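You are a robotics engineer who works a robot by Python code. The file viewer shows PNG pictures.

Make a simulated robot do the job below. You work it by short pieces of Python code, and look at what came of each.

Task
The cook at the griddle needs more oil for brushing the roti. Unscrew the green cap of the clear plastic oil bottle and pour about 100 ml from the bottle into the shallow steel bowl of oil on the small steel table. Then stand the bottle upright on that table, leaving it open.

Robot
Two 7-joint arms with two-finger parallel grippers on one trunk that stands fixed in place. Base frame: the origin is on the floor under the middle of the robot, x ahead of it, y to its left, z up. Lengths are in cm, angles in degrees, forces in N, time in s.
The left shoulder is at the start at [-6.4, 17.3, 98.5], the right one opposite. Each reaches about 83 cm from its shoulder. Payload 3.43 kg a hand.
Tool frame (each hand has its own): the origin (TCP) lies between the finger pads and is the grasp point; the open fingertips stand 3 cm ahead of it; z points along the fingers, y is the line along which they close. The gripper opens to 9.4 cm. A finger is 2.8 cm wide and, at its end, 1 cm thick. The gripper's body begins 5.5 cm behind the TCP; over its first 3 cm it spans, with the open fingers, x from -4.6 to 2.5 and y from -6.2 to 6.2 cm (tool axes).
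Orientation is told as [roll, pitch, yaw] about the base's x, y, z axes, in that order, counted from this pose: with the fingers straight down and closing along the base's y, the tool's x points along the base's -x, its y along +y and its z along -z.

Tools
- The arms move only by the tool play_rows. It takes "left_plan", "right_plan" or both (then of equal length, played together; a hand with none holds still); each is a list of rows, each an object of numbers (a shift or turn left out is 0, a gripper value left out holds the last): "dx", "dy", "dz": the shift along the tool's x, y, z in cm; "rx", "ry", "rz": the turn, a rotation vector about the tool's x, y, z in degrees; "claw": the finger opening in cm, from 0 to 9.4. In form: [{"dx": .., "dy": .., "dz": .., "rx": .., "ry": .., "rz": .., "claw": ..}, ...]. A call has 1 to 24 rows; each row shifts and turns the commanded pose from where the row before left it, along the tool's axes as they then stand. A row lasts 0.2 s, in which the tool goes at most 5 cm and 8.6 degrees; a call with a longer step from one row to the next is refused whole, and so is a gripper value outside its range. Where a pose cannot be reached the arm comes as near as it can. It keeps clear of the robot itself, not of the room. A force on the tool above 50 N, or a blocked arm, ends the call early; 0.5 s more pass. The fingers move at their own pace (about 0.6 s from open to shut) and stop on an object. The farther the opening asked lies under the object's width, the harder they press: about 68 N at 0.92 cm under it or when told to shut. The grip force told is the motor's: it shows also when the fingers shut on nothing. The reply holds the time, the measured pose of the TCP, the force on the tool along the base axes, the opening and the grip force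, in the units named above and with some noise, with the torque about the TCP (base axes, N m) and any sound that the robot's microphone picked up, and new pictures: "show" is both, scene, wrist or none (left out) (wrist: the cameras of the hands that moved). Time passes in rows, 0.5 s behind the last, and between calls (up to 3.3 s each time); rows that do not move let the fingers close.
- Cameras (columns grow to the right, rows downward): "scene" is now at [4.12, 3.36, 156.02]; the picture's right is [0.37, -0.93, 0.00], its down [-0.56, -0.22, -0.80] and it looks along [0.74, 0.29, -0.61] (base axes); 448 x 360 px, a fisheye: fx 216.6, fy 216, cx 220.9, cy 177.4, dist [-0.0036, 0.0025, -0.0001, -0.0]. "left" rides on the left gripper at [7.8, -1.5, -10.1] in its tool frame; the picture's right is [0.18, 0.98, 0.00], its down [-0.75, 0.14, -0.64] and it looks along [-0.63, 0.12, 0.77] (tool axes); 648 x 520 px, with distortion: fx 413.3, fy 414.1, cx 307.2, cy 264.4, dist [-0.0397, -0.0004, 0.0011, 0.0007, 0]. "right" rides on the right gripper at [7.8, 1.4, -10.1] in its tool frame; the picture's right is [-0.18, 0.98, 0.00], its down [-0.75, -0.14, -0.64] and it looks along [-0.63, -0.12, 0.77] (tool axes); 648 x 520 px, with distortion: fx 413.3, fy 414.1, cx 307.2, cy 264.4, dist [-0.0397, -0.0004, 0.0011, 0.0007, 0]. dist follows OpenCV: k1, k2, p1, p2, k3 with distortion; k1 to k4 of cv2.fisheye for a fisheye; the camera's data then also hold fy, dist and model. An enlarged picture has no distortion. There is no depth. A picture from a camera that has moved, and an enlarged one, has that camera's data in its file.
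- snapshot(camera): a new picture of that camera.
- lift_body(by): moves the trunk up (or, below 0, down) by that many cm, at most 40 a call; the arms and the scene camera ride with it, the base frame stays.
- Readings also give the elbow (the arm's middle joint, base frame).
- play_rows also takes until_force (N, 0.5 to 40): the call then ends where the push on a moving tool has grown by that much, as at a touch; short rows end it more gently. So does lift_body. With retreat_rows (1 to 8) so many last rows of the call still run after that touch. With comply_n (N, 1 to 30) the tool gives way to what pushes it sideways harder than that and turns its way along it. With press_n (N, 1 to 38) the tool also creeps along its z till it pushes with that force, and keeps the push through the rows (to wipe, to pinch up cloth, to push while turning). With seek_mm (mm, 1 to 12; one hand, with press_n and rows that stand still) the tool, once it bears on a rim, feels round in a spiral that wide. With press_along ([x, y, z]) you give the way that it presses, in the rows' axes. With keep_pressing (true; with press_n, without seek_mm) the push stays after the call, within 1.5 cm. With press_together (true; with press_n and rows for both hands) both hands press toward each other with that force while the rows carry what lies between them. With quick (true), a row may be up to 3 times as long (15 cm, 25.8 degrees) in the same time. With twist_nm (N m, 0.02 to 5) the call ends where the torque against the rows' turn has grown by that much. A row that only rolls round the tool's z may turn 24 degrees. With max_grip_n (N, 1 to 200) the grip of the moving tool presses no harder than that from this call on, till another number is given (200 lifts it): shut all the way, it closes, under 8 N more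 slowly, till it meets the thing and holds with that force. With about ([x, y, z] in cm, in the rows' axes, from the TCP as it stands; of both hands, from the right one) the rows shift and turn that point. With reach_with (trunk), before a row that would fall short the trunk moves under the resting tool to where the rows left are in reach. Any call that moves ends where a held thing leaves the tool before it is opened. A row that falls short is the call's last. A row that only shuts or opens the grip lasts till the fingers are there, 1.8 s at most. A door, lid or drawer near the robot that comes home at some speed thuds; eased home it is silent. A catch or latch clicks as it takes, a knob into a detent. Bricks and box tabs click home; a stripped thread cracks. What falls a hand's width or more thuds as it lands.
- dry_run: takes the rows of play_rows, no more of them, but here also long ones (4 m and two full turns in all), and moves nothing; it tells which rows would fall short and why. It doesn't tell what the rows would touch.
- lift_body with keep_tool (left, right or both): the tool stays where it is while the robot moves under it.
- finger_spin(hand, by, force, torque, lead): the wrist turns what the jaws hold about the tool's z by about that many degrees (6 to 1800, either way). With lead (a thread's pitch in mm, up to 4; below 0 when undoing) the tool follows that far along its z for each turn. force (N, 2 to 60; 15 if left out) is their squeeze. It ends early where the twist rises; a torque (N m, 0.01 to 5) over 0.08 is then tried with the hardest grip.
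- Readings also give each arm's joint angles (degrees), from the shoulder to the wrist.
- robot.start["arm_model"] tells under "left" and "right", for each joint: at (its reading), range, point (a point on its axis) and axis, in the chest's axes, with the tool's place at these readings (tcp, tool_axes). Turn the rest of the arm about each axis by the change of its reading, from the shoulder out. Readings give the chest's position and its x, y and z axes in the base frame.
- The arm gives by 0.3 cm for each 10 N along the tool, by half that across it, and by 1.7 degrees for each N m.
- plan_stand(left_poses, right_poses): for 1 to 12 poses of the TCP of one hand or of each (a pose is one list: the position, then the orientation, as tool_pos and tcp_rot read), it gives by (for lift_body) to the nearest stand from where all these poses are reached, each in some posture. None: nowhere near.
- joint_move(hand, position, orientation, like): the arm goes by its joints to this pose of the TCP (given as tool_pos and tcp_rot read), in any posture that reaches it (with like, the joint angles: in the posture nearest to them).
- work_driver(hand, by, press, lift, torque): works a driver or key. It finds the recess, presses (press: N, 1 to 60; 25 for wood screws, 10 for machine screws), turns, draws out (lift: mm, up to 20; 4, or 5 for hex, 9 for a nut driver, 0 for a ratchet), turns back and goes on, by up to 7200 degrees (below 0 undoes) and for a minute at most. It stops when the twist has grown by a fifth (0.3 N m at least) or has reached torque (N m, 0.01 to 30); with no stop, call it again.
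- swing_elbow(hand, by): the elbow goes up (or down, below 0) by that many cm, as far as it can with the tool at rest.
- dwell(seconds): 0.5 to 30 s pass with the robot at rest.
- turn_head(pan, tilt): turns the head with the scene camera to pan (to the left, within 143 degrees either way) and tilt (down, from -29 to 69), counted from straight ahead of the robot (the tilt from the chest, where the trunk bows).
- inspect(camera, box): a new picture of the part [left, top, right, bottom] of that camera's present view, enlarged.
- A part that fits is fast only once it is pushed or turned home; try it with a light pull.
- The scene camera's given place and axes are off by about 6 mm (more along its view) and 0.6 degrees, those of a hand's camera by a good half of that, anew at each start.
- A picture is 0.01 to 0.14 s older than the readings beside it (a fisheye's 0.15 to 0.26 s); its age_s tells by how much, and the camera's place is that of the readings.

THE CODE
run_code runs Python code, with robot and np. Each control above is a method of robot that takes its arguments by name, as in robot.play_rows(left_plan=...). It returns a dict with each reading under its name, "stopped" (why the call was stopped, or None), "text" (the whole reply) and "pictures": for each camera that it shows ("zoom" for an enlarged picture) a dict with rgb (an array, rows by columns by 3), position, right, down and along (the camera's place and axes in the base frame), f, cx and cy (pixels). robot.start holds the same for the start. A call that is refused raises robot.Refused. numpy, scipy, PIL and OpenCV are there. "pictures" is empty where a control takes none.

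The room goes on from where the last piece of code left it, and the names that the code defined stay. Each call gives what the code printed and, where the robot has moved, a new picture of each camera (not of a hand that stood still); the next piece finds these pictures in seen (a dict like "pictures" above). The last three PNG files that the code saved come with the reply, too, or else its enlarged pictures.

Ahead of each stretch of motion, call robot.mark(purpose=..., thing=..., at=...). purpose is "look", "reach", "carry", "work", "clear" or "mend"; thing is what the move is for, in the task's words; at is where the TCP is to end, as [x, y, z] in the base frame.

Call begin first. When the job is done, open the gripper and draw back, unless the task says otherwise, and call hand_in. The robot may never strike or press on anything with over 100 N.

Request:
begin()

```text
The code runs in /workdir/runs/start0.
t: 0.0
left_tool_pos: [40.56, 14.42, 109.3]
left_tcp_rot: [0.0, 0.0, 0.0]
left_wrist_force: [0.1, 0.6, -0.2]
left_wrist_torque: [-0.02, 0.02, 0.0]
left_grip_width: 9.4
left_grasp_force: 0.1
left_joint angles: [-20.1, 21.5, 1.4, 63.7, -22.4, 93.3, 18.3]
left_elbow: [12.52, 21.98, 124.83]
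right_tool_pos: [33.91, -13.03, 116.79]
right_tcp_rot: [0.0, 0.1, 0.1]
right_wrist_force: [0.0, 0.1, -0.3]
right_wrist_torque: [0.01, -0.02, 0.01]
right_grip_width: 9.43
right_grasp_force: 0.1
right_joint angles: [-24.4, 12.9, 7.3, 65.2, -24.0, 103.5, 24.6]
right_elbow: [7.34, -23.28, 127.41]
trunk travel left (down, up): [-26.3, 7.2]
chest position: [-9.39, 0.05, 99.0]
chest axes: [[0.9878, 0.0, -0.1555], [0.0, 1.0, 0.0], [0.1555, 0.0, 0.9878]]
head pan, tilt: [21.5, 37.3]
at 0 s; pictures: scene, right, left
```

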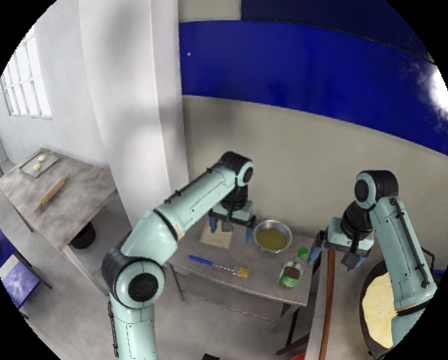

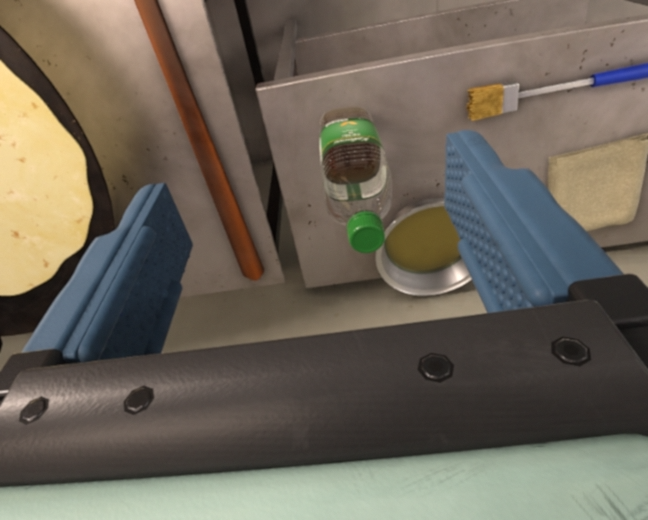

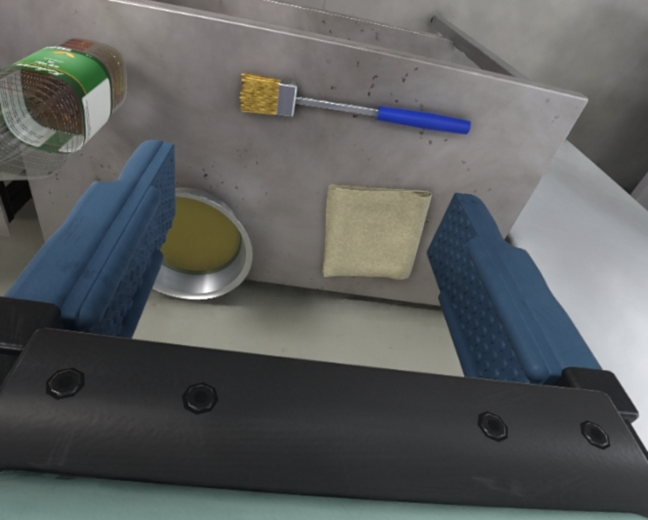

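```python
import cv2, json
from PIL import Image
print(robot.start.keys())
for k,p in robot.start['pictures'].items():
    print(k,{a:b for a,b in p.items() if a!='rgb'})
print(robot.start['arm_model'])
z1=robot.inspect(camera='scene',box=[240,205,330,300])
print({a:b for a,b in z1['pictures']['zoom'].items() if a!='rgb'}, z1['pictures']['zoom']['rgb'].shape)
z2=robot.inspect(camera='right',box=[280,90,500,310])
print({a:b for a,b in z2['pictures']['zoom'].items() if a!='rgb'}, z2['pictures']['zoom']['rgb'].shape)
z3=robot.inspect(camera='left',box=[0,20,290,310])
print({a:b for a,b in z3['pictures']['zoom'].items() if a!='rgb'}, z3['pictures']['zoom']['rgb'].shape)
```

```text
dict_keys(['stopped', 'text', 't', 'left_tool_pos', 'left_tcp_rot', 'left_wrist_force', 'left_wrist_torque', 'left_grip_width', 'left_grasp_force', 'left_joint angles', 'left_elbow', 'right_tool_pos', 'right_tcp_rot', 'right_wrist_force', 'right_wrist_torque', 'right_grip_width', 'right_grasp_force', 'right_joint angles', 'right_elbow', 'trunk travel left (down, up)', 'chest position', 'chest axes', 'head pan, tilt', 'pictures', 'arm_model'])
scene {'position': array([  4.12,   3.36, 156.02]), 'right': array([ 0.3668, -0.9303,  0.    ]), 'down': array([-0.5632, -0.2221, -0.7959]), 'along': array([ 0.7404,  0.292 , -0.6054]), 'f': 216.6, 'cx': 220.9, 'cy': 177.4, 'fy': 216.0, 'dist': array([-0.0036,  0.0025, -0.0001, -0.    ]), 'model': 'fisheye', 'age_s': 0.223}
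right {'position': array([ 26.18, -11.53, 126.85]), 'right': array([0.1852, 0.9827, 0.0018]), 'down': array([ 0.7535, -0.1432,  0.6417]), 'along': array([ 0.6309, -0.1175, -0.7669]), 'f': 413.3, 'cx': 307.2, 'cy': 264.4, 'fy': 414.1, 'dist': array([-0.0397, -0.0004,  0.0011,  0.0007,  0.    ]), 'model': 'radial', 'age_s': 0.024}
left {'position': array([ 32.8 ,  12.82, 119.3 ]), 'right': array([-1.837e-01,  9.830e-01, -4.000e-04]), 'down': array([0.7541, 0.1412, 0.6414]), 'along': array([ 0.6305,  0.1176, -0.7672]), 'f': 413.3, 'cx': 307.2, 'cy': 264.4, 'fy': 414.1, 'dist': array([-0.0397, -0.0004,  0.0011,  0.0007,  0.    ]), 'model': 'radial', 'age_s': 0.037}
{'left': {'at': [-20.15, 21.46, 1.41, 63.69, -22.39, 93.29, 18.26], 'range': [[-129.0, 129.0], [-84.0, 118.0], [-147.0, 147.0], [2.0, 147.0], [-164.0, 164.0], [-115.0, 115.0], [-172.0, 172.0]], 'point': [[3.0, 11.92, -14.85], [3.0, 17.34, 0.0], [6.32, 19.29, 8.87], [17.14, 22.23, 28.78], [25.71, 20.59, 34.0], [44.48, 14.26, 38.13], [45.57, 14.26, 31.22]], 'axis': [[0.0, 0.3429, 0.9394], [0.3444, 0.8819, -0.3219], [-0.3435, -0.2008, -0.9175], [0.3659, 0.8711, -0.3276], [-0.9276, 0.3127, -0.2043], [0.3095, 0.9497, 0.0484], [-0.1556, 0.0004, 0.9878]], 'slides': [False, False, False, False, False, False, False], 'tcp': [47.67, 14.26, 17.88], 'tool_axes': [[-0.9878, 0.0, -0.1556], [0.0, 1.0, -0.0004], [0.1556, -0.0004, -0.9878]]}, 'right': {'at': [-24.37, 12.9, 7.29, 65.18, -24.02, 103.54, 24.56], 'range': [[-129.0, 129.0], [-84.0, 118.0], [-147.0, 147.0], [2.0, 147.0], [-164.0, 164.0], [-115.0, 115.0], [-172.0, 172.0]], 'point': [[3.0, -11.92, -14.85], [3.0, -17.34, 0.0], [4.97, -19.74, 9.16], [12.5, -23.34, 30.43], [19.89, -21.13, 37.04], [36.83, -12.96, 44.51], [37.92, -12.96, 37.59]], 'axis': [[0.0, 0.3429, -0.9394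], [-0.4127, 0.8556, 0.3123], [0.2034, -0.2477, 0.9473], [-0.5221, 0.791, 0.3189], [0.8372, 0.4038, 0.3689], [-0.4105, 0.9096, -0.0641], [0.1555, 0.0005, -0.9879]], 'slides': [False, False, False, False, False, False, False], 'tcp': [40.02, -12.95, 24.26], 'tool_axes': [[-0.9879, 0.0003, -0.1555], [0.0002, 1.0, 0.0005], [0.1555, 0.0005, -0.9879]]}}
{'position': array([  4.12,   3.36, 156.02]), 'right': array([ 0.3668, -0.9303,  0.    ]), 'down': array([-0.5632, -0.2221, -0.7959]), 'along': array([ 0.7404,  0.292 , -0.6054]), 'f': 769.9, 'cx': -53.3, 'cy': -99.4, 'age_s': 0.223} (448, 448, 3)
{'position': array([ 26.18, -11.53, 126.85]), 'right': array([0.1852, 0.9827, 0.0018]), 'down': array([ 0.7535, -0.1432,  0.6417]), 'along': array([ 0.6309, -0.1175, -0.7669]), 'f': 963.3, 'cx': 127.7, 'cy': 412.8, 'age_s': 0.024} (520, 648, 3)
{'position': array([ 32.8 ,  12.82, 119.3 ]), 'right': array([-1.837e-01,  9.830e-01, -4.000e-04]), 'down': array([0.7541, 0.1412, 0.6414]), 'along': array([ 0.6305,  0.1176, -0.7672]), 'f': 712.4, 'cx': 615.3, 'cy': 439.6, 'age_s': 0.037} (520, 648, 3)
at 0 s; pictures: 002_zoom.png, 003_zoom.png, 004_zoom.png
```

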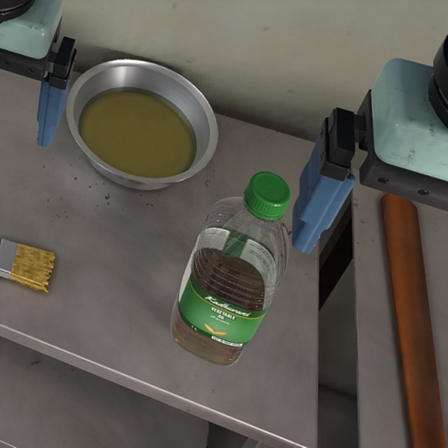

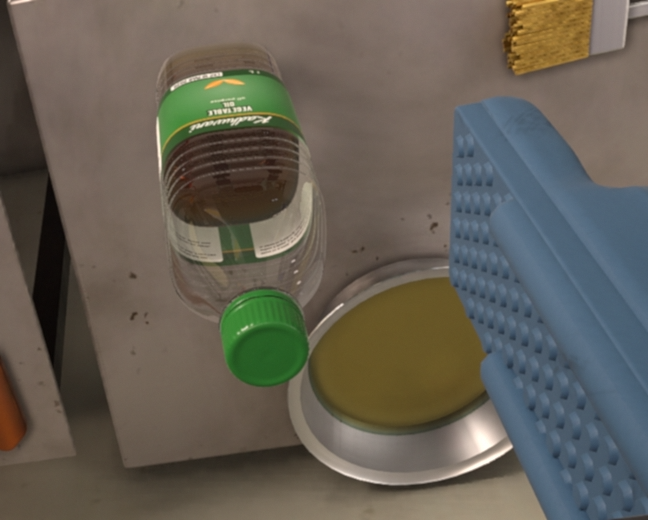

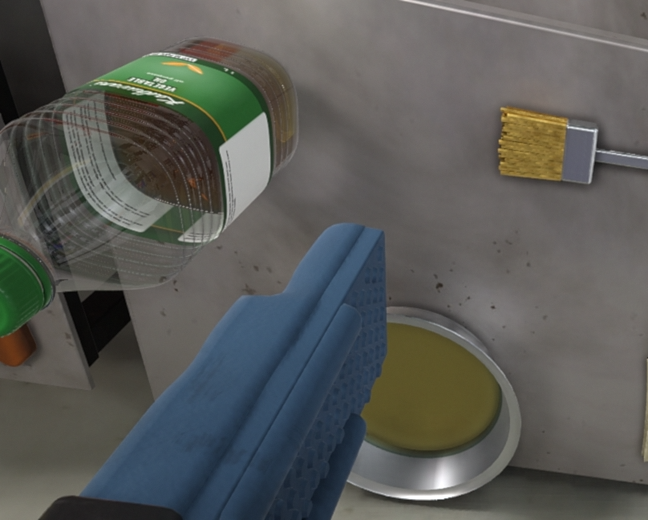

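```python
from scipy.spatial.transform import Rotation as Rot
from scipy.optimize import least_squares
np.set_printoptions(precision=2,suppress=True,linewidth=160)
def KD(p):
    return np.array([[p['f'],0,p['cx']],[0,p.get('fy',p['f']),p['cy']],[0,0,1.]])
def ray(p,uv):
    K=KD(p); pt=np.array([[uv]],float)
    m=p.get('model')
    if m=='fisheye': n=cv2.fisheye.undistortPoints(pt,K,np.array(p['dist'],float))[0,0]
    elif m: n=cv2.undistortPoints(pt,K,np.array(p['dist'],float))[0,0]
    else: n=np.array([(uv[0]-K[0,2])/K[0,0],(uv[1]-K[1,2])/K[1,1]])
    d=n[0]*np.array(p['right'])+n[1]*np.array(p['down'])+np.array(p['along'])
    return np.array(p['position'],float), d/np.linalg.norm(d)
def proj(p,X):
    X=np.atleast_2d(np.array(X,float))-p['position']
    C=np.stack([X@p['right'],X@p['down'],X@p['along']],1)
    K=KD(p); m=p.get('model')
    if m=='fisheye': return cv2.fisheye.projectPoints(C[:,None,:],np.zeros(3),np.zeros(3),K,np.array(p['dist'],float))[0][:,0]
    return cv2.projectPoints(C[:,None,:],np.zeros(3),np.zeros(3),K,np.array(p['dist'],float) if m else None)[0][:,0]
def tri(*obs):
    A=np.zeros((3,3));b=np.zeros(3);rs=[]
    for p,uv in obs:
        o,d=ray(p,uv);M=np.eye(3)-np.outer(d,d);A+=M;b+=M@o;rs.append((o,M))
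    X=np.linalg.solve(A,b)
    return X,np.array([np.linalg.norm(M@(X-o)) for o,M in rs])
def onz(p,uv,z):
    o,d=ray(p,uv);return o+d*(z-o[2])/d[2]
S0,R0,L0=[robot.start['pictures'][k] for k in('scene','right','left')]
Z1,Z2,Z3=[z['pictures']['zoom'] for z in(z1,z2,z3)]
print('cap',tri((Z1,(269,188)),(Z2,(266,353))))
print('brush ferrule corner',tri((Z2,(626,48)),(Z3,(592,184))))
print('brush ferrule corner2',tri((Z2,(590,56)),(Z3,(563,182)),(Z1,(10,279))))
print('cloth corner',tri((R0,(548,157)),(L0,(329,185))))
print('blue handle start',tri((R0,(594,80)),(L0,(378,114))))
print('table corner',tri((R0,(257,86)),(S0,(306,305))))
print('spot',tri((Z2,(433,227)),(Z3,(438,286)),(Z1,(107,197))))
a=robot.inspect(camera='scene',box=[160,150,340,330])['pictures']['zoom'];Z4=a
b=robot.inspect(camera='scene',box=[266,240,320,294])['pictures']['zoom'];Z5=b
c=robot.inspect(camera='scene',box=[248,212,298,262])['pictures']['zoom'];Z6=c
def save(p,name,s=2):
    im=p['rgb'] if isinstance(p,dict) else p
    Image.fromarray(cv2.resize(np.ascontiguousarray(im),None,fx=s,fy=s,interpolation=cv2.INTER_CUBIC)).save(name)
save(a,'a.png');save(b,'b.png');save(c,'c.png')
```

```text
cap (array([ 54.79, -10.01,  89.11]), array([0.02, 0.02]))
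brush ferrule corner (array([51.93, 14.6 , 67.62]), array([0.15, 0.15]))
brush ferrule corner2 (array([52.08, 13.07, 64.53]), array([1.41, 1.16, 2.36]))
cloth corner (array([61.65, 21.43, 65.44]), array([0.06, 0.06]))
blue handle start (array([49.64, 25.07, 67.13]), array([0.03, 0.03]))
table corner (array([ 42.8 , -21.01,  66.28]), array([0.8, 0.8]))
spot (array([63.18,  3.92, 66.12]), array([0.36, 0.41, 0.7 ]))
at 0 s; pictures: a.png, b.png, c.png
```

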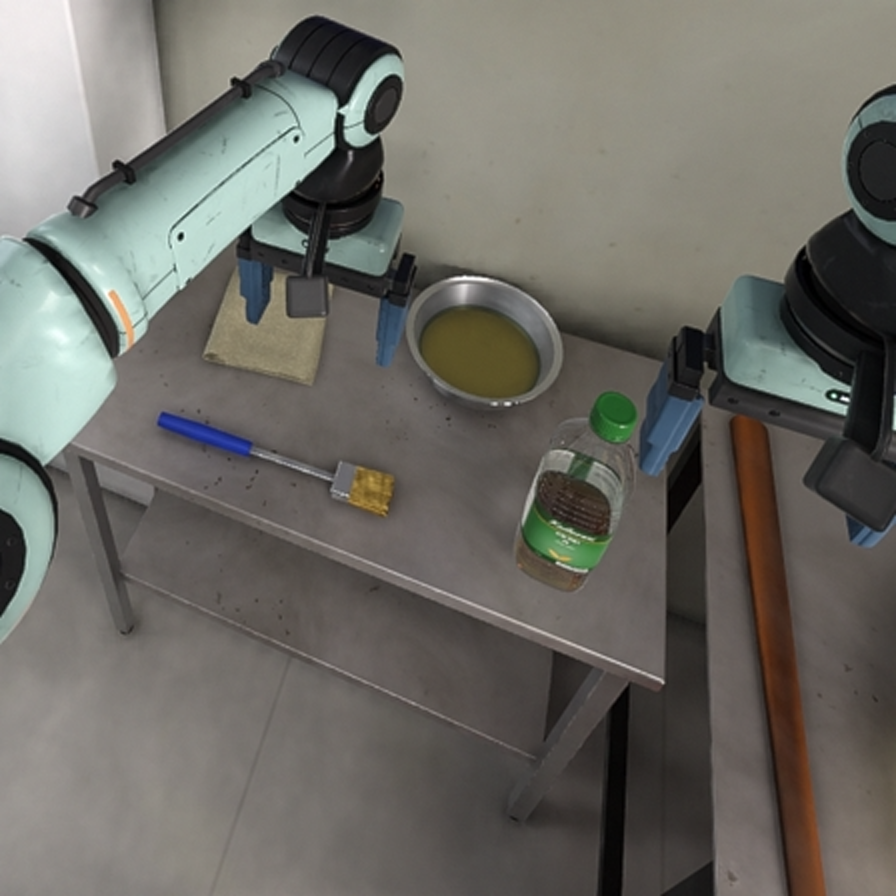

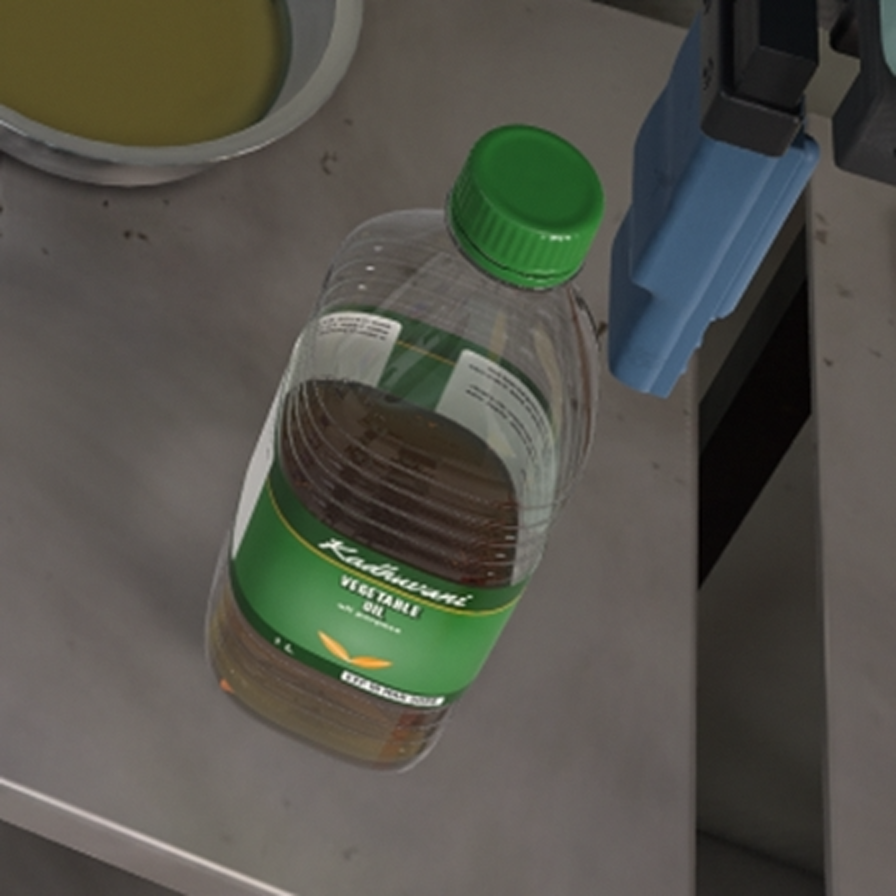

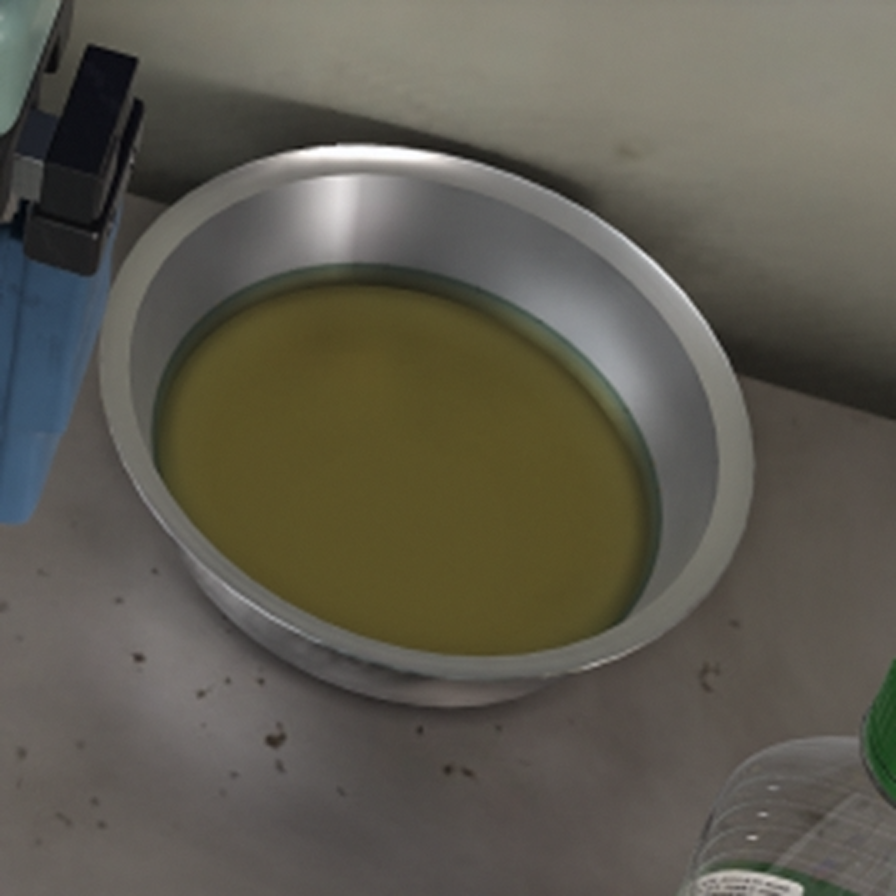

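```python
Z7=robot.inspect(camera='right',box=[290,100,420,260])['pictures']['zoom']
Z8=robot.inspect(camera='left',box=[0,30,160,190])['pictures']['zoom']
Z9=robot.inspect(camera='left',box=[130,150,290,310])['pictures']['zoom']
save(Z7,'a.png');save(Z8,'b.png');save(Z9,'c.png')
```

```text
at 0 s; pictures: a.png, b.png, c.png
```

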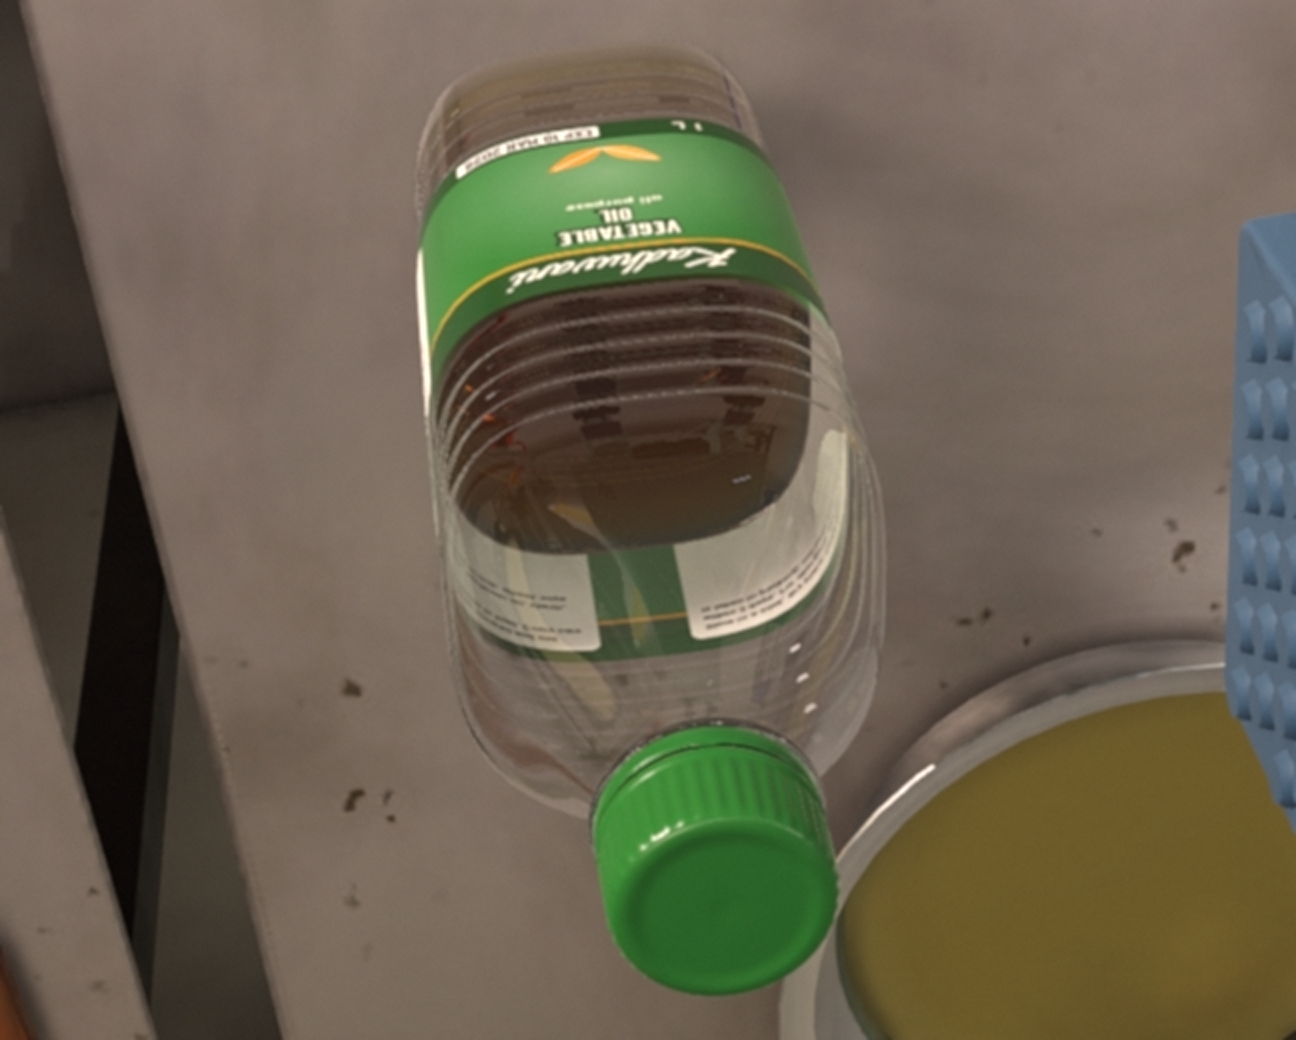

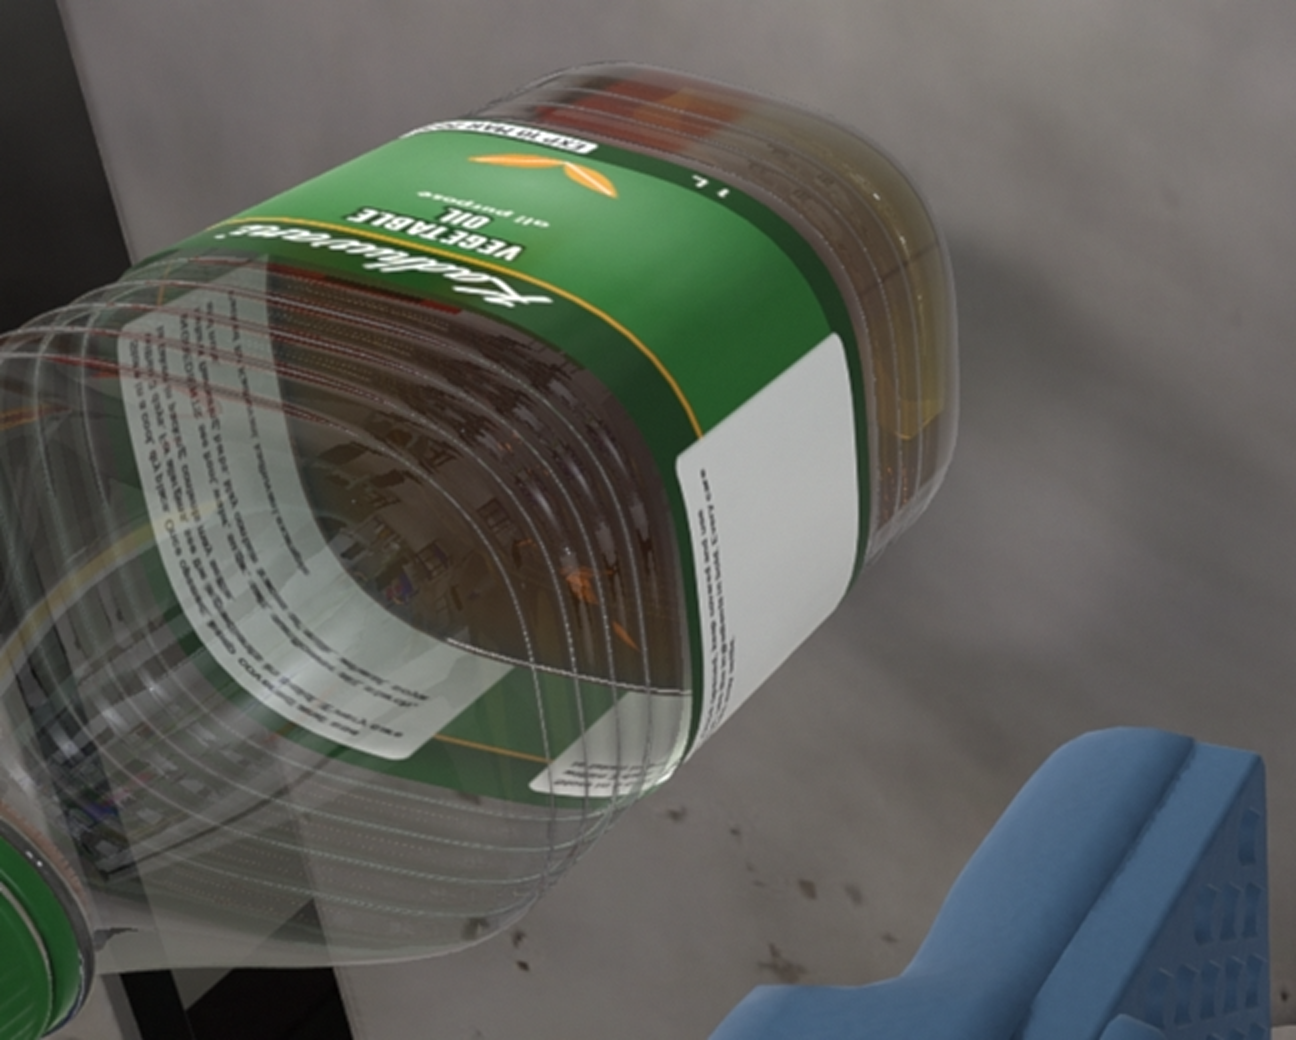

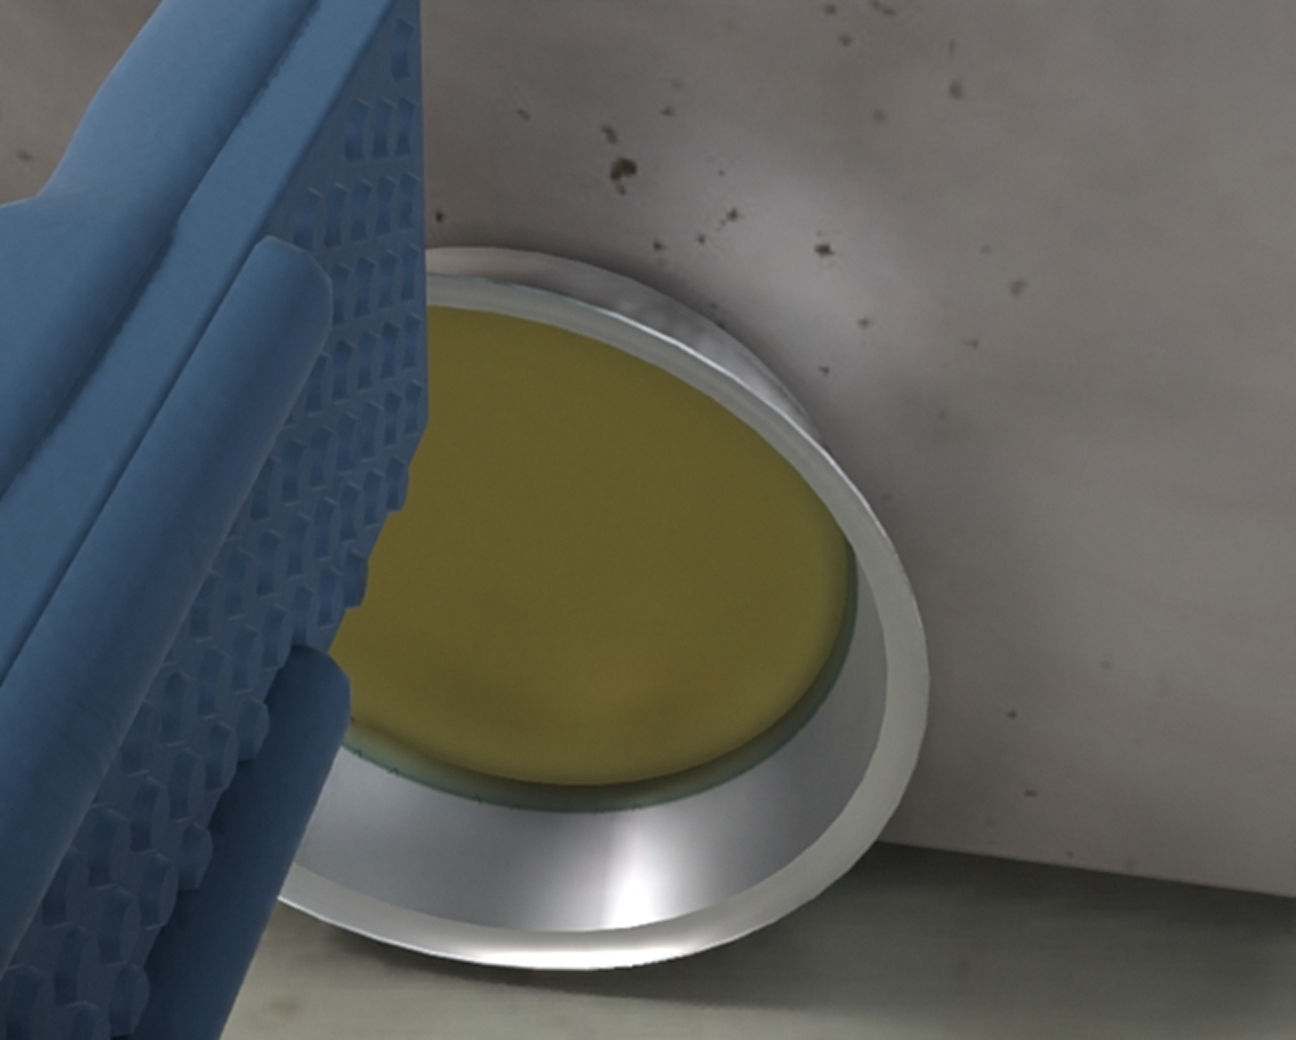

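```python
def h(u,v,s=2): return ((u+.5)/s-.5,(v+.5)/s-.5)
cam={id(p):k for k,ps in {'s':[S0,Z1,Z4,Z5,Z6],'r':[R0,Z2,Z7],'l':[L0,Z3,Z8,Z9]}.items() for p in ps}
F={'spot':[(Z7,h(1184,550)),(Z9,h(623,170)),(Z6,h(275,739))],
'spot2':[(Z7,h(354,798)),(Z8,h(115,935)),(Z5,h(601,329))],
'spot3':[(Z7,h(986,614)),(Z6,h(449,769))],
'spot4':[(Z7,h(1027,640)),(Z9,h(440,216)),(Z6,h(447,730))],
'spot5':[(Z9,h(823,249)),(Z6,h(138,657))],
'logo':[(Z7,h(603,148)),(Z8,h(561,163)),(Z5,h(351,663))],
'logoR':[(Z7,h(550,171)),(Z8,h(469,160)),(Z5,h(391,662))],
'logoL':[(Z7,h(661,159)),(Z8,h(618,197)),(Z5,h(318,631))],
'backR':[(Z7,h(598,649)),(Z8,h(405,758)),(Z5,h(463,350))],
'backL':[(Z7,h(694,638)),(Z8,h(530,789)),(Z5,h(402,322))],
'oilR':[(Z7,h(587,553)),(Z8,h(514,667)),(Z5,h(436,412))],
'oilL':[(Z7,h(674,544)),(Z8,h(630,689)),(Z5,h(379,386))],
'idot':[(Z7,h(510,290)),(Z8,h(221,236)),(Z5,h(470,595))],
'cap':[(Z7,h(718,908)),(Z5,h(535,177))],
'cloth':[(R0,(548,157)),(L0,(329,185)),(Z4,h(312,383))],
'corner':[(R0,(257,86)),(Z4,h(664,682))],
'handle':[(R0,(594,80)),(L0,(378,114)),(Z4,h(251,448))],
}
def adj(p,v):
    q=dict(p);Rm=Rot.from_rotvec(np.radians(v[3:])).as_matrix()
    q['position']=np.array(p['position'])+v[:3]
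    for k in('right','down','along'): q[k]=Rm@np.array(p[k])
    return q
def res(x):
    V={k:x[6*i:6*i+6] for i,k in enumerate('srl')}
    r=list(V['s']/np.array([.45]*3+[.4]*3))+list(V['r']/.22)+list(V['l']/.22)
    zs=[]
    for n,obs in F.items():
        o=[(adj(p,V[cam[id(p)]]),uv) for p,uv in obs]
        X,_=tri(*o)
        w=.12 if n in('cloth','corner','handle') else .04
        for p,uv in o:
            O,d=ray(p,uv);r+=list(np.cross(X-O,d)/w)
        if n.startswith('spot') or n=='corner': zs.append(X[2])
    r+=list((np.array(zs)-np.mean(zs))/.1)
    return np.array(r)
sol=least_squares(res,np.zeros(18),diff_step=None,x_scale=1)
V={k:sol.x[6*i:6*i+6] for i,k in enumerate('srl')};print(V,sol.cost)
A=lambda p: adj(p,V[cam[id(p)]])
P={}
for n,obs in F.items():
    P[n],e=tri(*[(A(p),uv) for p,uv in obs]);print(n,P[n],e)
def fitcircle(obs,x0):
    def r(x):
        return [np.linalg.norm(onz(p,uv,x[2])[:2]-x[:2])-x[3] for p,uv in obs]
    s=least_squares(r,x0);return s.x,np.abs(s.fun).max()
rim=[(A(Z6),h(*u)) for u in[(100,360),(350,143),(753,470),(600,213),(180,200),(680,622),(140,503),(715,340)]]+[(A(Z9),h(*u)) for u in[(929,690),(570,970),(290,905),(830,890),(880,520)]]+[(A(Z2),u) for u in[(289,400),(390,485),(480,468),(320,460)]]
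print('rim',fitcircle(rim,[70,0,70,8]))
rimi=[(A(Z6),h(*u)) for u in[(130,360),(350,174),(718,460),(600,246),(185,237),(660,597),(480,656)]]+[(A(Z9),h(*u)) for u in[(887,690),(570,931),(300,866),(800,858),(440,306),(700,393)]]
print('rim inner',fitcircle(rimi,[70,0,70,8]))
oil=[(A(Z6),h(*u)) for u in[(152,430),(350,264),(662,520),(530,313),(220,305),(640,600)]]+[(A(Z9),h(*u)) for u in[(858,590),(590,812),(360,755),(780,745)]]
print('oil',fitcircle(oil,[70,0,70,8]))
zt=np.mean([P[k][2] for k in P if k.startswith('spot')]);print(zt)
for n,p,uv in[('FL',L0,(588,98)),('FR',R0,(257,86)),('BR',R0,(305,288)),('B',L0,(430,305)),('B2',L0,(260,282))]: print(n,onz(A(p),uv,zt))
for n,uv in[('bristle',(240,75)),('bristle',(240,112)),('end',(470,127)),('c1',(329,185)),('c2',(432,191)),('c3',(410,278)),('c4',(324,276))]: print(n,onz(A(L0),uv,zt+.5))
print('stick end',tri((A(R0),(253,276)),(A(Z4),h(750,420))))
```

```text
{'s': array([ 5.56,  2.93, -8.94, -2.82, -0.88, -0.64]), 'r': array([-0.56,  2.84,  1.13,  3.75,  0.16,  1.62]), 'l': array([-0.76, -3.54,  1.  , -0.06,  1.07, -0.72])} 2078.4950394447505
spot [48.21  3.91 90.54] [0.18 0.1  0.1 ]
spot2 [47.87 -9.52 94.67] [0.28 0.33 0.41]
spot3 [48.74  0.69 90.73] [0.09 0.09]
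spot4 [49.45  1.32 90.5 ] [0.18 0.46 0.5 ]
spot5 [48.05  6.61 91.71] [0.07 0.07]
logo [39.92 -4.95 91.79] [0.23 0.23 0.2 ]
logoR [40.   -5.7  92.11] [0.23 0.19 0.16]
logoL [40.02 -4.19 92.27] [0.21 0.21 0.14]
backR [45.38 -5.97 95.34] [0.07 0.21 0.16]
backL [45.35 -4.63 95.58] [0.04 0.18 0.16]
oilR [45.09 -5.86 93.26] [0.09 0.18 0.25]
oilL [45.08 -4.59 93.44] [0.08 0.2  0.26]
idot [40.32 -6.56 94.94] [0.18 0.1  0.1 ]
cap [ 44.87  -5.48 102.55] [0. 0.]
cloth [46.28 14.14 92.12] [0.16 0.64 0.62]
corner [ 35.58 -12.22  90.47] [0.03 0.03]
handle [39.73 16.55 92.16] [0.47 1.21 0.8 ]
rim (array([53.76,  2.66, 94.22,  6.15]), np.float64(1.7216101990195858))
rim inner (array([55.67,  2.54, 91.48,  5.65]), np.float64(1.1067618722833474))
oil (array([ 38.92,   4.19, 110.29,   3.65]), np.float64(0.8285673712779826))
91.62909744207604
FL [37.04 29.78 91.63]
FR [ 35.3  -12.1   91.63]
BR [ 58.76 -11.83  91.63]
B [57.72 25.91 91.63]
B2 [57.56  9.36 91.63]
bristle [39.69  6.27 92.13]
bristle [42.08  6.45 92.13]
end [40.34 22.3  92.13]
c1 [46.48 13.53 92.13]
c2 [45.61 21.44 92.13]
c3 [54.34 22.62 92.13]
c4 [55.43 14.93 92.13]
stick end (array([ 52.35, -16.34,  96.12]), array([0.34, 0.34]))
at 0 s; pictures: none, as the robot has not moved
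```

```python
for n,obs in F.items():
    print(n,*tri(*obs), [tri(obs[i],obs[j]) for i,j in([(0,1),(0,2),(1,2)] if len(obs)==3 else [])])
for z in (Z4,Z5,Z6,Z7,Z8,Z9): print({a:b for a,b in z.items() if a!='rgb'})
```

```text
spot [63.12  3.97 66.08] [0.32 0.37 0.64] [(array([63.03,  3.64, 66.16]), array([0.12, 0.12])), (array([65.61,  4.64, 62.29]), array([0.08, 0.08])), (array([60.14,  4.51, 70.89]), array([0.07, 0.07]))]
spot2 [ 57.94 -15.81  79.83] [1.25 1.   1.65] [(array([ 59.08, -17.18,  78.7 ]), array([0.62, 0.62])), (array([ 74.18, -19.86,  55.18]), array([0.13, 0.13])), (array([ 55.65, -13.49,  83.46]), array([0.84, 0.84]))]
spot3 [67.13 -0.59 61.46] [0.08 0.08] []
spot4 [64.99 -0.27 66.29] [0.12 0.24 0.28] [(array([64.96, -0.36, 66.13]), array([0.13, 0.13])), (array([65.84, -0.16, 65.22]), array([0.12, 0.12])), (array([63.97,  0.02, 67.86]), array([0.18, 0.18]))]
spot5 [60.69  8.67 71.74] [0.07 0.07] []
logo [46.99 -9.47 73.97] [0.46 0.21 0.64] [(array([47.09, -9.91, 73.53]), array([0.05, 0.05])), (array([48.88, -9.61, 69.91]), array([0.34, 0.34])), (array([46.18, -8.61, 75.93]), array([0.13, 0.13]))]
logoR [ 46.98 -10.52  74.76] [0.52 0.21 0.7 ] [(array([ 47.11, -11.03,  74.17]), array([0.05, 0.05])), (array([ 49.02, -10.76,  70.46]), array([0.43, 0.43])), (array([46.14, -9.55, 76.82]), array([0.1, 0.1]))]
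logoL [47.18 -8.35 74.61] [0.48 0.23 0.67] [(array([47.28, -8.8 , 74.12]), array([0.07, 0.07])), (array([49.12, -8.43, 70.56]), array([0.37, 0.37])), (array([46.28, -7.46, 76.75]), array([0.1, 0.1]))]
backR [ 55.07 -10.96  79.49] [0.5  0.22 0.7 ] [(array([ 55.29, -11.46,  79.08]), array([0.07, 0.07])), (array([ 59.2 , -11.42,  73.07]), array([0.14, 0.14])), (array([53.77, -9.91, 81.56]), array([0.06, 0.06]))]
backL [55.25 -9.05 79.49] [0.46 0.23 0.66] [(array([55.42, -9.49, 79.12]), array([0.03, 0.03])), (array([58.68, -9.23, 74.19]), array([0.18, 0.18])), (array([53.94, -8.07, 81.63]), array([0.03, 0.03]))]
oilR [ 54.98 -10.93  75.79] [0.47 0.21 0.66] [(array([ 55.18, -11.4 ,  75.35]), array([0.03, 0.03])), (array([ 58.48, -11.31,  69.99]), array([0.22, 0.22])), (array([53.76, -9.93, 77.93]), array([0.07, 0.07]))]
oilL [55.18 -9.09 75.68] [0.44 0.23 0.63] [(array([55.32, -9.51, 75.25]), array([0.07, 0.07])), (array([58.18, -9.26, 70.81]), array([0.23, 0.23])), (array([53.91, -8.16, 77.89]), array([0.02, 0.02]))]
idot [ 47.09 -11.62  79.75] [0.51 0.18 0.66] [(array([ 47.23, -12.12,  79.23]), array([0.04, 0.04])), (array([ 49.3 , -11.97,  75.43]), array([0.39, 0.39])), (array([ 46.32, -10.67,  81.47]), array([0.06, 0.06]))]
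cap [ 54.8  -10.06  89.24] [0.03 0.03] []
cloth [62.09 21.85 64.99] [0.16 0.4  0.56] [(array([61.65, 21.43, 65.44]), array([0.06, 0.06])), (array([63.12, 22.57, 63.55]), array([0.25, 0.25])), (array([57.27, 20.39, 73.3 ]), array([0.24, 0.24]))]
corner [ 42.59 -21.    66.91] [0.69 0.69] []
handle [49.82 25.29 67.09] [0.19 0.26 0.45] [(array([49.64, 25.07, 67.13]), array([0.03, 0.03])), (array([50.27, 25.74, 66.32]), array([0.28, 0.28])), (array([48.72, 24.69, 69.89]), array([0.26, 0.26]))]
{'position': array([  4.12,   3.36, 156.02]), 'right': array([ 0.37, -0.93,  0.  ]), 'down': array([-0.56, -0.22, -0.8 ]), 'along': array([ 0.74,  0.29, -0.61]), 'f': 396.7, 'cx': 141.4, 'cy': 56.2, 'age_s': 0.223}
{'position': array([  4.12,   3.36, 156.02]), 'right': array([ 0.37, -0.93,  0.  ]), 'down': array([-0.56, -0.22, -0.8 ]), 'along': array([ 0.74,  0.29, -0.61]), 'f': 1277.9, 'cx': -269.2, 'cy': -387.4, 'age_s': 0.223}
{'position': array([  4.12,   3.36, 156.02]), 'right': array([ 0.37, -0.93,  0.  ]), 'down': array([-0.56, -0.22, -0.8 ]), 'along': array([ 0.74,  0.29, -0.61]), 'f': 1656.3, 'cx': -207.7, 'cy': -269.6, 'age_s': 0.223}
{'position': array([ 26.18, -11.53, 126.85]), 'right': array([0.19, 0.98, 0.  ]), 'down': array([ 0.75, -0.14,  0.64]), 'along': array([ 0.63, -0.12, -0.77]), 'f': 1330.8, 'cx': 168.6, 'cy': 533.9, 'age_s': 0.024}
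{'position': array([ 32.8 ,  12.82, 119.3 ]), 'right': array([-0.18,  0.98, -0.  ]), 'down': array([0.75, 0.14, 0.64]), 'along': array([ 0.63,  0.12, -0.77]), 'f': 1268.1, 'cx': 1043.1, 'cy': 749.4, 'age_s': 0.037}
{'position': array([ 32.8 ,  12.82, 119.3 ]), 'right': array([-0.18,  0.98, -0.  ]), 'down': array([0.75, 0.14, 0.64]), 'along': array([ 0.63,  0.12, -0.77]), 'f': 1330.1, 'cx': 640.3, 'cy': 372.3, 'age_s': 0.037}
at 0 s; pictures: none, as the robot has not moved
```

```python
F['spot2']=[(Z7,h(354,798)),(Z5,h(601,329))]
F.pop('spot2')
def res(x):
    V={k:x[6*i:6*i+6] for i,k in enumerate('srl')}
    r=list(V['s']/np.array([.45]*3+[.4]*3))+list(V['r']/.22)+list(V['l']/.22)
    zs=[]
    for n,obs in F.items():
        o=[(adj(p,V[cam[id(p)]]),uv) for p,uv in obs]
        X=x[18+3*list(F).index(n):][:3]
        w=.002 if n in('cloth','corner','handle') else .0007
        for p,uv in o:
            O,d=ray(p,uv);r+=list(np.cross(X-O,d)/np.linalg.norm(X-O)/w)
        if n.startswith('spot') or n=='corner': zs.append(X[2])
    r+=list((np.array(zs)-np.mean(zs))/.03)
    return np.array(r)
x0=np.concatenate([np.zeros(18)]+[tri(*o)[0] for o in F.values()])
sol=least_squares(res,x0,loss='soft_l1',f_scale=2)
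V={k:sol.x[6*i:6*i+6] for i,k in enumerate('srl')};print(V,sol.cost)
P={}
for i,(n,obs) in enumerate(F.items()):
    P[n]=sol.x[18+3*i:][:3];print(n,P[n],*tri(*[(A(p),uv) for p,uv in obs]))
rim=[(A(Z6),h(*u)) for u in[(100,360),(350,143),(753,470),(600,213),(180,200),(680,622),(140,503),(715,340)]]+[(A(Z9),h(*u)) for u in[(929,690),(570,970),(290,905),(830,890),(880,520)]]+[(A(Z2),u) for u in[(289,400),(390,485),(480,468),(320,460)]]
print('rim',fitcircle(rim,[70,0,70,8]))
rimi=[(A(Z6),h(*u)) for u in[(130,360),(350,174),(718,460),(600,246),(185,237),(660,597),(480,656)]]+[(A(Z9),h(*u)) for u in[(887,690),(570,931),(300,866),(800,858),(440,306),(700,393)]]
print('rim inner',fitcircle(rimi,[70,0,70,8]))
oil=[(A(Z6),h(*u)) for u in[(152,430),(350,264),(662,520),(530,313),(220,305),(640,600)]]+[(A(Z9),h(*u)) for u in[(858,590),(590,812),(360,755),(780,745)]]
print('oil',fitcircle(oil,[70,0,70,8]))
zt=np.mean([P[k][2] for k in P if k.startswith('spot')]);print(zt)
for n,p,uv in[('FL',L0,(588,98)),('FR',R0,(257,86)),('BR',R0,(305,288)),('B',L0,(430,305)),('B2',L0,(260,282))]: print(n,onz(A(p),uv,zt))
for n,uv in[('bristle',(240,75)),('bristle',(240,112)),('end',(470,127)),('c1',(329,185)),('c2',(432,191)),('c3',(410,278)),('c4',(324,276))]: print(n,onz(A(L0),uv,zt+.5))
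print('stick end',tri((A(R0),(253,276)),(A(Z4),h(750,420))))
```

```text
{'s': array([-0.31, -0.6 ,  0.31, -0.17,  0.01, -0.03]), 'r': array([ 0.15,  0.21, -0.06,  0.07,  0.14,  0.03]), 'l': array([-0.07, -0.07, -0.01, -0.07, -0.16, -0.12])} 31.982962838574274
spot [62.39  3.65 67.24] [62.4   3.66 67.2 ] [0.04 0.03 0.06]
spot3 [63.32 -1.28 67.24] [63.51 -1.25 66.91] [0.04 0.04]
spot4 [64.3  -0.33 67.24] [64.27 -0.51 67.36] [0.21 0.26 0.46]
spot5 [63.52  8.06 67.24] [63.31  8.08 67.55] [0.03 0.03]
logo [46.81 -9.67 74.31] [46.81 -9.68 74.27] [0.04 0.02 0.05]
logoR [ 46.83 -10.76  75.  ] [ 46.82 -10.74  75.02] [0.03 0.01 0.04]
logoL [47.   -8.57 74.93] [47.   -8.57 74.93] [0.02 0.02 0.01]
backR [ 54.83 -11.18  79.84] [ 54.82 -11.16  79.83] [0.05 0.02 0.07]
backL [54.97 -9.25 79.89] [54.97 -9.24 79.89] [0.02 0.02 0.01]
oilR [ 54.73 -11.12  76.18] [ 54.72 -11.13  76.17] [0.01 0.04 0.03]
oilL [54.88 -9.28 76.09] [54.89 -9.29 76.11] [0.02 0.04 0.06]
idot [ 46.94 -11.84  79.95] [ 46.94 -11.84  79.97] [0.02 0.01 0.03]
cap [51.17 -9.99 93.95] [51.17 -9.99 93.95] [0.01 0.01]
cloth [61.05 21.07 66.67] [61.06 21.08 66.7 ] [0.12 0.03 0.15]
corner [ 42.24 -21.25  67.24] [ 41.6  -20.78  69.46] [0.1 0.1]
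handle [49.28 24.61 68.32] [49.22 24.54 68.45] [0.11 0.08 0.07]
rim (array([71.72,  1.96, 72.98,  9.8 ]), np.float64(0.2079500727185195))
rim inner (array([72.12,  1.89, 72.19,  8.85]), np.float64(0.12147043833132365))
oil (array([71.59,  1.93, 69.51,  7.75]), np.float64(0.052273301624433444))
67.23660952037103
FL [42.56 50.19 67.24]
FR [ 42.13 -21.24  67.24]
BR [ 80.93 -21.87  67.24]
B [81.06 44.01 67.24]
B2 [81.09 13.38 67.24]
bristle [47.99  7.35 67.74]
bristle [52.42  7.72 67.74]
end [48.88 36.87 67.74]
c1 [60.48 20.89 67.74]
c2 [58.69 35.5  67.74]
c3 [75.1  38.01 67.74]
c4 [77.31 23.73 67.74]
stick end (array([ 78.37, -32.03,  64.24]), array([0.09, 0.09]))
at 0 s; pictures: none, as the robot has not moved
```

```python
ol=[(Z7,u) for u in[(433,350),(450,308),(500,269),(600,246),(700,239),(760,248),(800,272),(640,619)]]+[(Z8,u) for u in[(250,221),(330,221),(450,250),(560,290),(650,355),(700,435),(490,751),(163,295)]]+[(Z5,u) for u in[(268,495),(290,530),(340,566),(420,601),(480,611),(520,598),(425,353)]]
def r(x):
    out=[]
    for p,u in ol:
        q=onz(A(p),h(*u),x[2])[:2]-x[:2];c,s=np.cos(x[3]),np.sin(x[3]);q=np.array([c*q[0]+s*q[1],-s*q[0]+c*q[1]])
        out.append(4*((abs(q[0]/x[4])**x[6]+abs(q[1]/x[5])**x[6])**(1/x[6])-1))
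    return out
s=least_squares(r,[50.9,-10,79,-.07,4,4,4]);print(s.x,np.degrees(s.x[3]),s.fun)
BX=s.x[:2].copy();BY=s.x[3]
def onaxis(p,uv,xy):
    o,d=ray(p,uv);t=((xy-o[:2])@d[:2])/(d[:2]@d[:2]);X=o+t*d;return X,np.linalg.norm(X[:2]-xy)
print('cap top',onaxis(A(Z7),h(718,908),BX),onaxis(A(Z5),h(535,177),BX))
print('griddle table corner',tri((A(Z2),(75,456)),(A(Z3),(92,389))))
print('stick end',tri((A(Z2),(6,448)),(A(Z3),(15,364))))
seam=[(A(Z7),h(*u)) for u in[(610,810),(640,772),(715,745),(780,760),(815,800)]]+[(A(Z8),h(*u)) for u in[(5,890),(35,935),(52,990),(45,1030)]]+[(A(Z5),h(*u)) for u in[(456,222),(480,256),(530,277),(570,272)]]
print('cap seam',fitcircle(seam,[51,-10,92,2]))
for L,R in[([[50.9,-10,93.8,0,0,0]],[[50.4,-10,80,0,-80,-4]]),([[50.9,-10,95.8,0,0,0],[56,13,69.5,0,0,0]],[[50.4,-10,80,0,-80,-4]]),([[50.4,-10,80,0,-80,-4]],[[50.9,-10,97,0,0,0]])]:
    print(robot.plan_stand(left_poses=L,right_poses=R))
```

```text
[50.87 -9.94 78.95 -0.07  4.01  4.04  2.99] -4.076423724402071 [-0.04  0.04  0.04  0.01 -0.02 -0.02 -0.03 -0.   -0.03  0.03  0.01 -0.01 -0.01 -0.03  0.08  0.01  0.07  0.03 -0.   -0.01 -0.06  0.03 -0.08]
cap top (array([ 50.87, -10.  ,  94.34]), np.float64(0.06672260916907401)) (array([50.87, -9.9 , 94.36]), np.float64(0.03217353328609375))
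griddle table corner (array([ 76.25, -24.84,  70.03]), array([0.12, 0.12]))
stick end (array([ 74.02, -29.82,  70.64]), array([0.01, 0.01]))
cap seam (array([50.87, -9.93, 92.62,  1.81]), np.float64(0.12403160958473736))
{'stopped': None, 'text': 'by: None', 'by': None, 'pictures': {}}
{'stopped': None, 'text': 'by: None', 'by': None, 'pictures': {}}
{'stopped': None, 'text': 'by: None', 'by': None, 'pictures': {}}
at 0 s; pictures: scene
```

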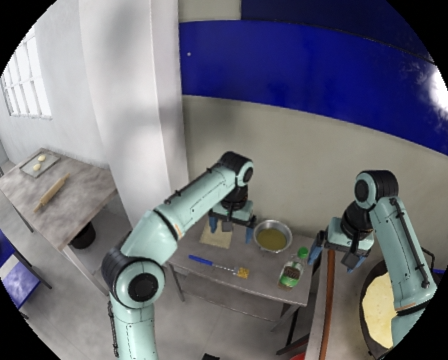

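```python
RD=np.diag([-1.,1,-1])
def Rm(rpy): return Rot.from_euler('xyz',rpy,degrees=True).as_matrix()@RD
def rpy(R): return Rot.from_matrix(R@RD.T).as_euler('xyz',degrees=True)
AM=robot.start['arm_model']
def fk(hand,q,rd):
    m=AM[hand];R=np.eye(3);t=np.zeros(3);pts=[]
    for i in range(7):
        p=np.array(m['point'][i]);a=np.array(m['axis'][i]);a=a/np.linalg.norm(a)
        pts.append(R@p+t)
        Ri=Rot.from_rotvec(a*np.radians(q[i]-m['at'][i])).as_matrix()
        t=R@(p-Ri@p)+t;R=R@Ri
    C=np.array(rd['chest axes']).T;c=np.array(rd['chest position'])
    return C@(R@np.array(m['tcp'])+t)+c, C@R@np.array(m['tool_axes']).T,(C@np.array(pts).T).T+c
st=robot.start
for hd in('left','right'):
    p,R,pts=fk(hd,st[hd+'_joint angles'],st);print(p,rpy(R),pts)
for hd in('left','right'):
  for pose in([50.9,-10,93.8,0,0,0],[50.9,-10,97,0,0,0],[56,13,69.5,0,0,0],[50.4,-10,80,0,-80,-4],[50.4,-10,80,0,80,176],[50.4,-10,80,0,-60,-4],[50.4,-10,80,0,60,176]):
    print(hd,pose,robot.plan_stand(**{hd+'_poses':[pose]})['text'])
```

```text
[ 40.49  14.34 109.2 ] [0.02 0.06 0.08] [[ -8.74  11.97  83.86]
 [ -6.43  17.39  98.53]
 [ -1.76  19.34 106.78]
 [ 12.04  22.28 124.75]
 [ 21.32  20.65 128.56]
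 [ 40.51  14.33 129.7 ]
 [ 40.5   14.33 122.7 ]]
[ 33.91 -12.86 116.74] [ 0.06 -0.02 -0.01] [[ -8.74 -11.87  83.86]
 [ -6.43 -17.29  98.53]
 [ -3.06 -19.69 107.28]
 [  7.69 -23.28 127.12]
 [ 16.01 -21.07 132.5 ]
 [ 33.9  -12.88 137.24]
 [ 33.91 -12.88 130.24]]
left [50.9, -10, 93.8, 0, 0, 0] by: None
left [50.9, -10, 97, 0, 0, 0] by: None
left [56, 13, 69.5, 0, 0, 0] by: None
left [50.4, -10, 80, 0, -80, -4] by: 0.0
left [50.4, -10, 80, 0, 80, 176] by: 0.0
left [50.4, -10, 80, 0, -60, -4] by: 0.0
left [50.4, -10, 80, 0, 60, 176] by: 0.0
right [50.9, -10, 93.8, 0, 0, 0] by: None
right [50.9, -10, 97, 0, 0, 0] by: None
right [56, 13, 69.5, 0, 0, 0] by: None
right [50.4, -10, 80, 0, -80, -4] by: 0.0
right [50.4, -10, 80, 0, 80, 176] by: 0.0
right [50.4, -10, 80, 0, -60, -4] by: 0.0
right [50.4, -10, 80, 0, 60, 176] by: 0.0
at 0 s; pictures: scene
```

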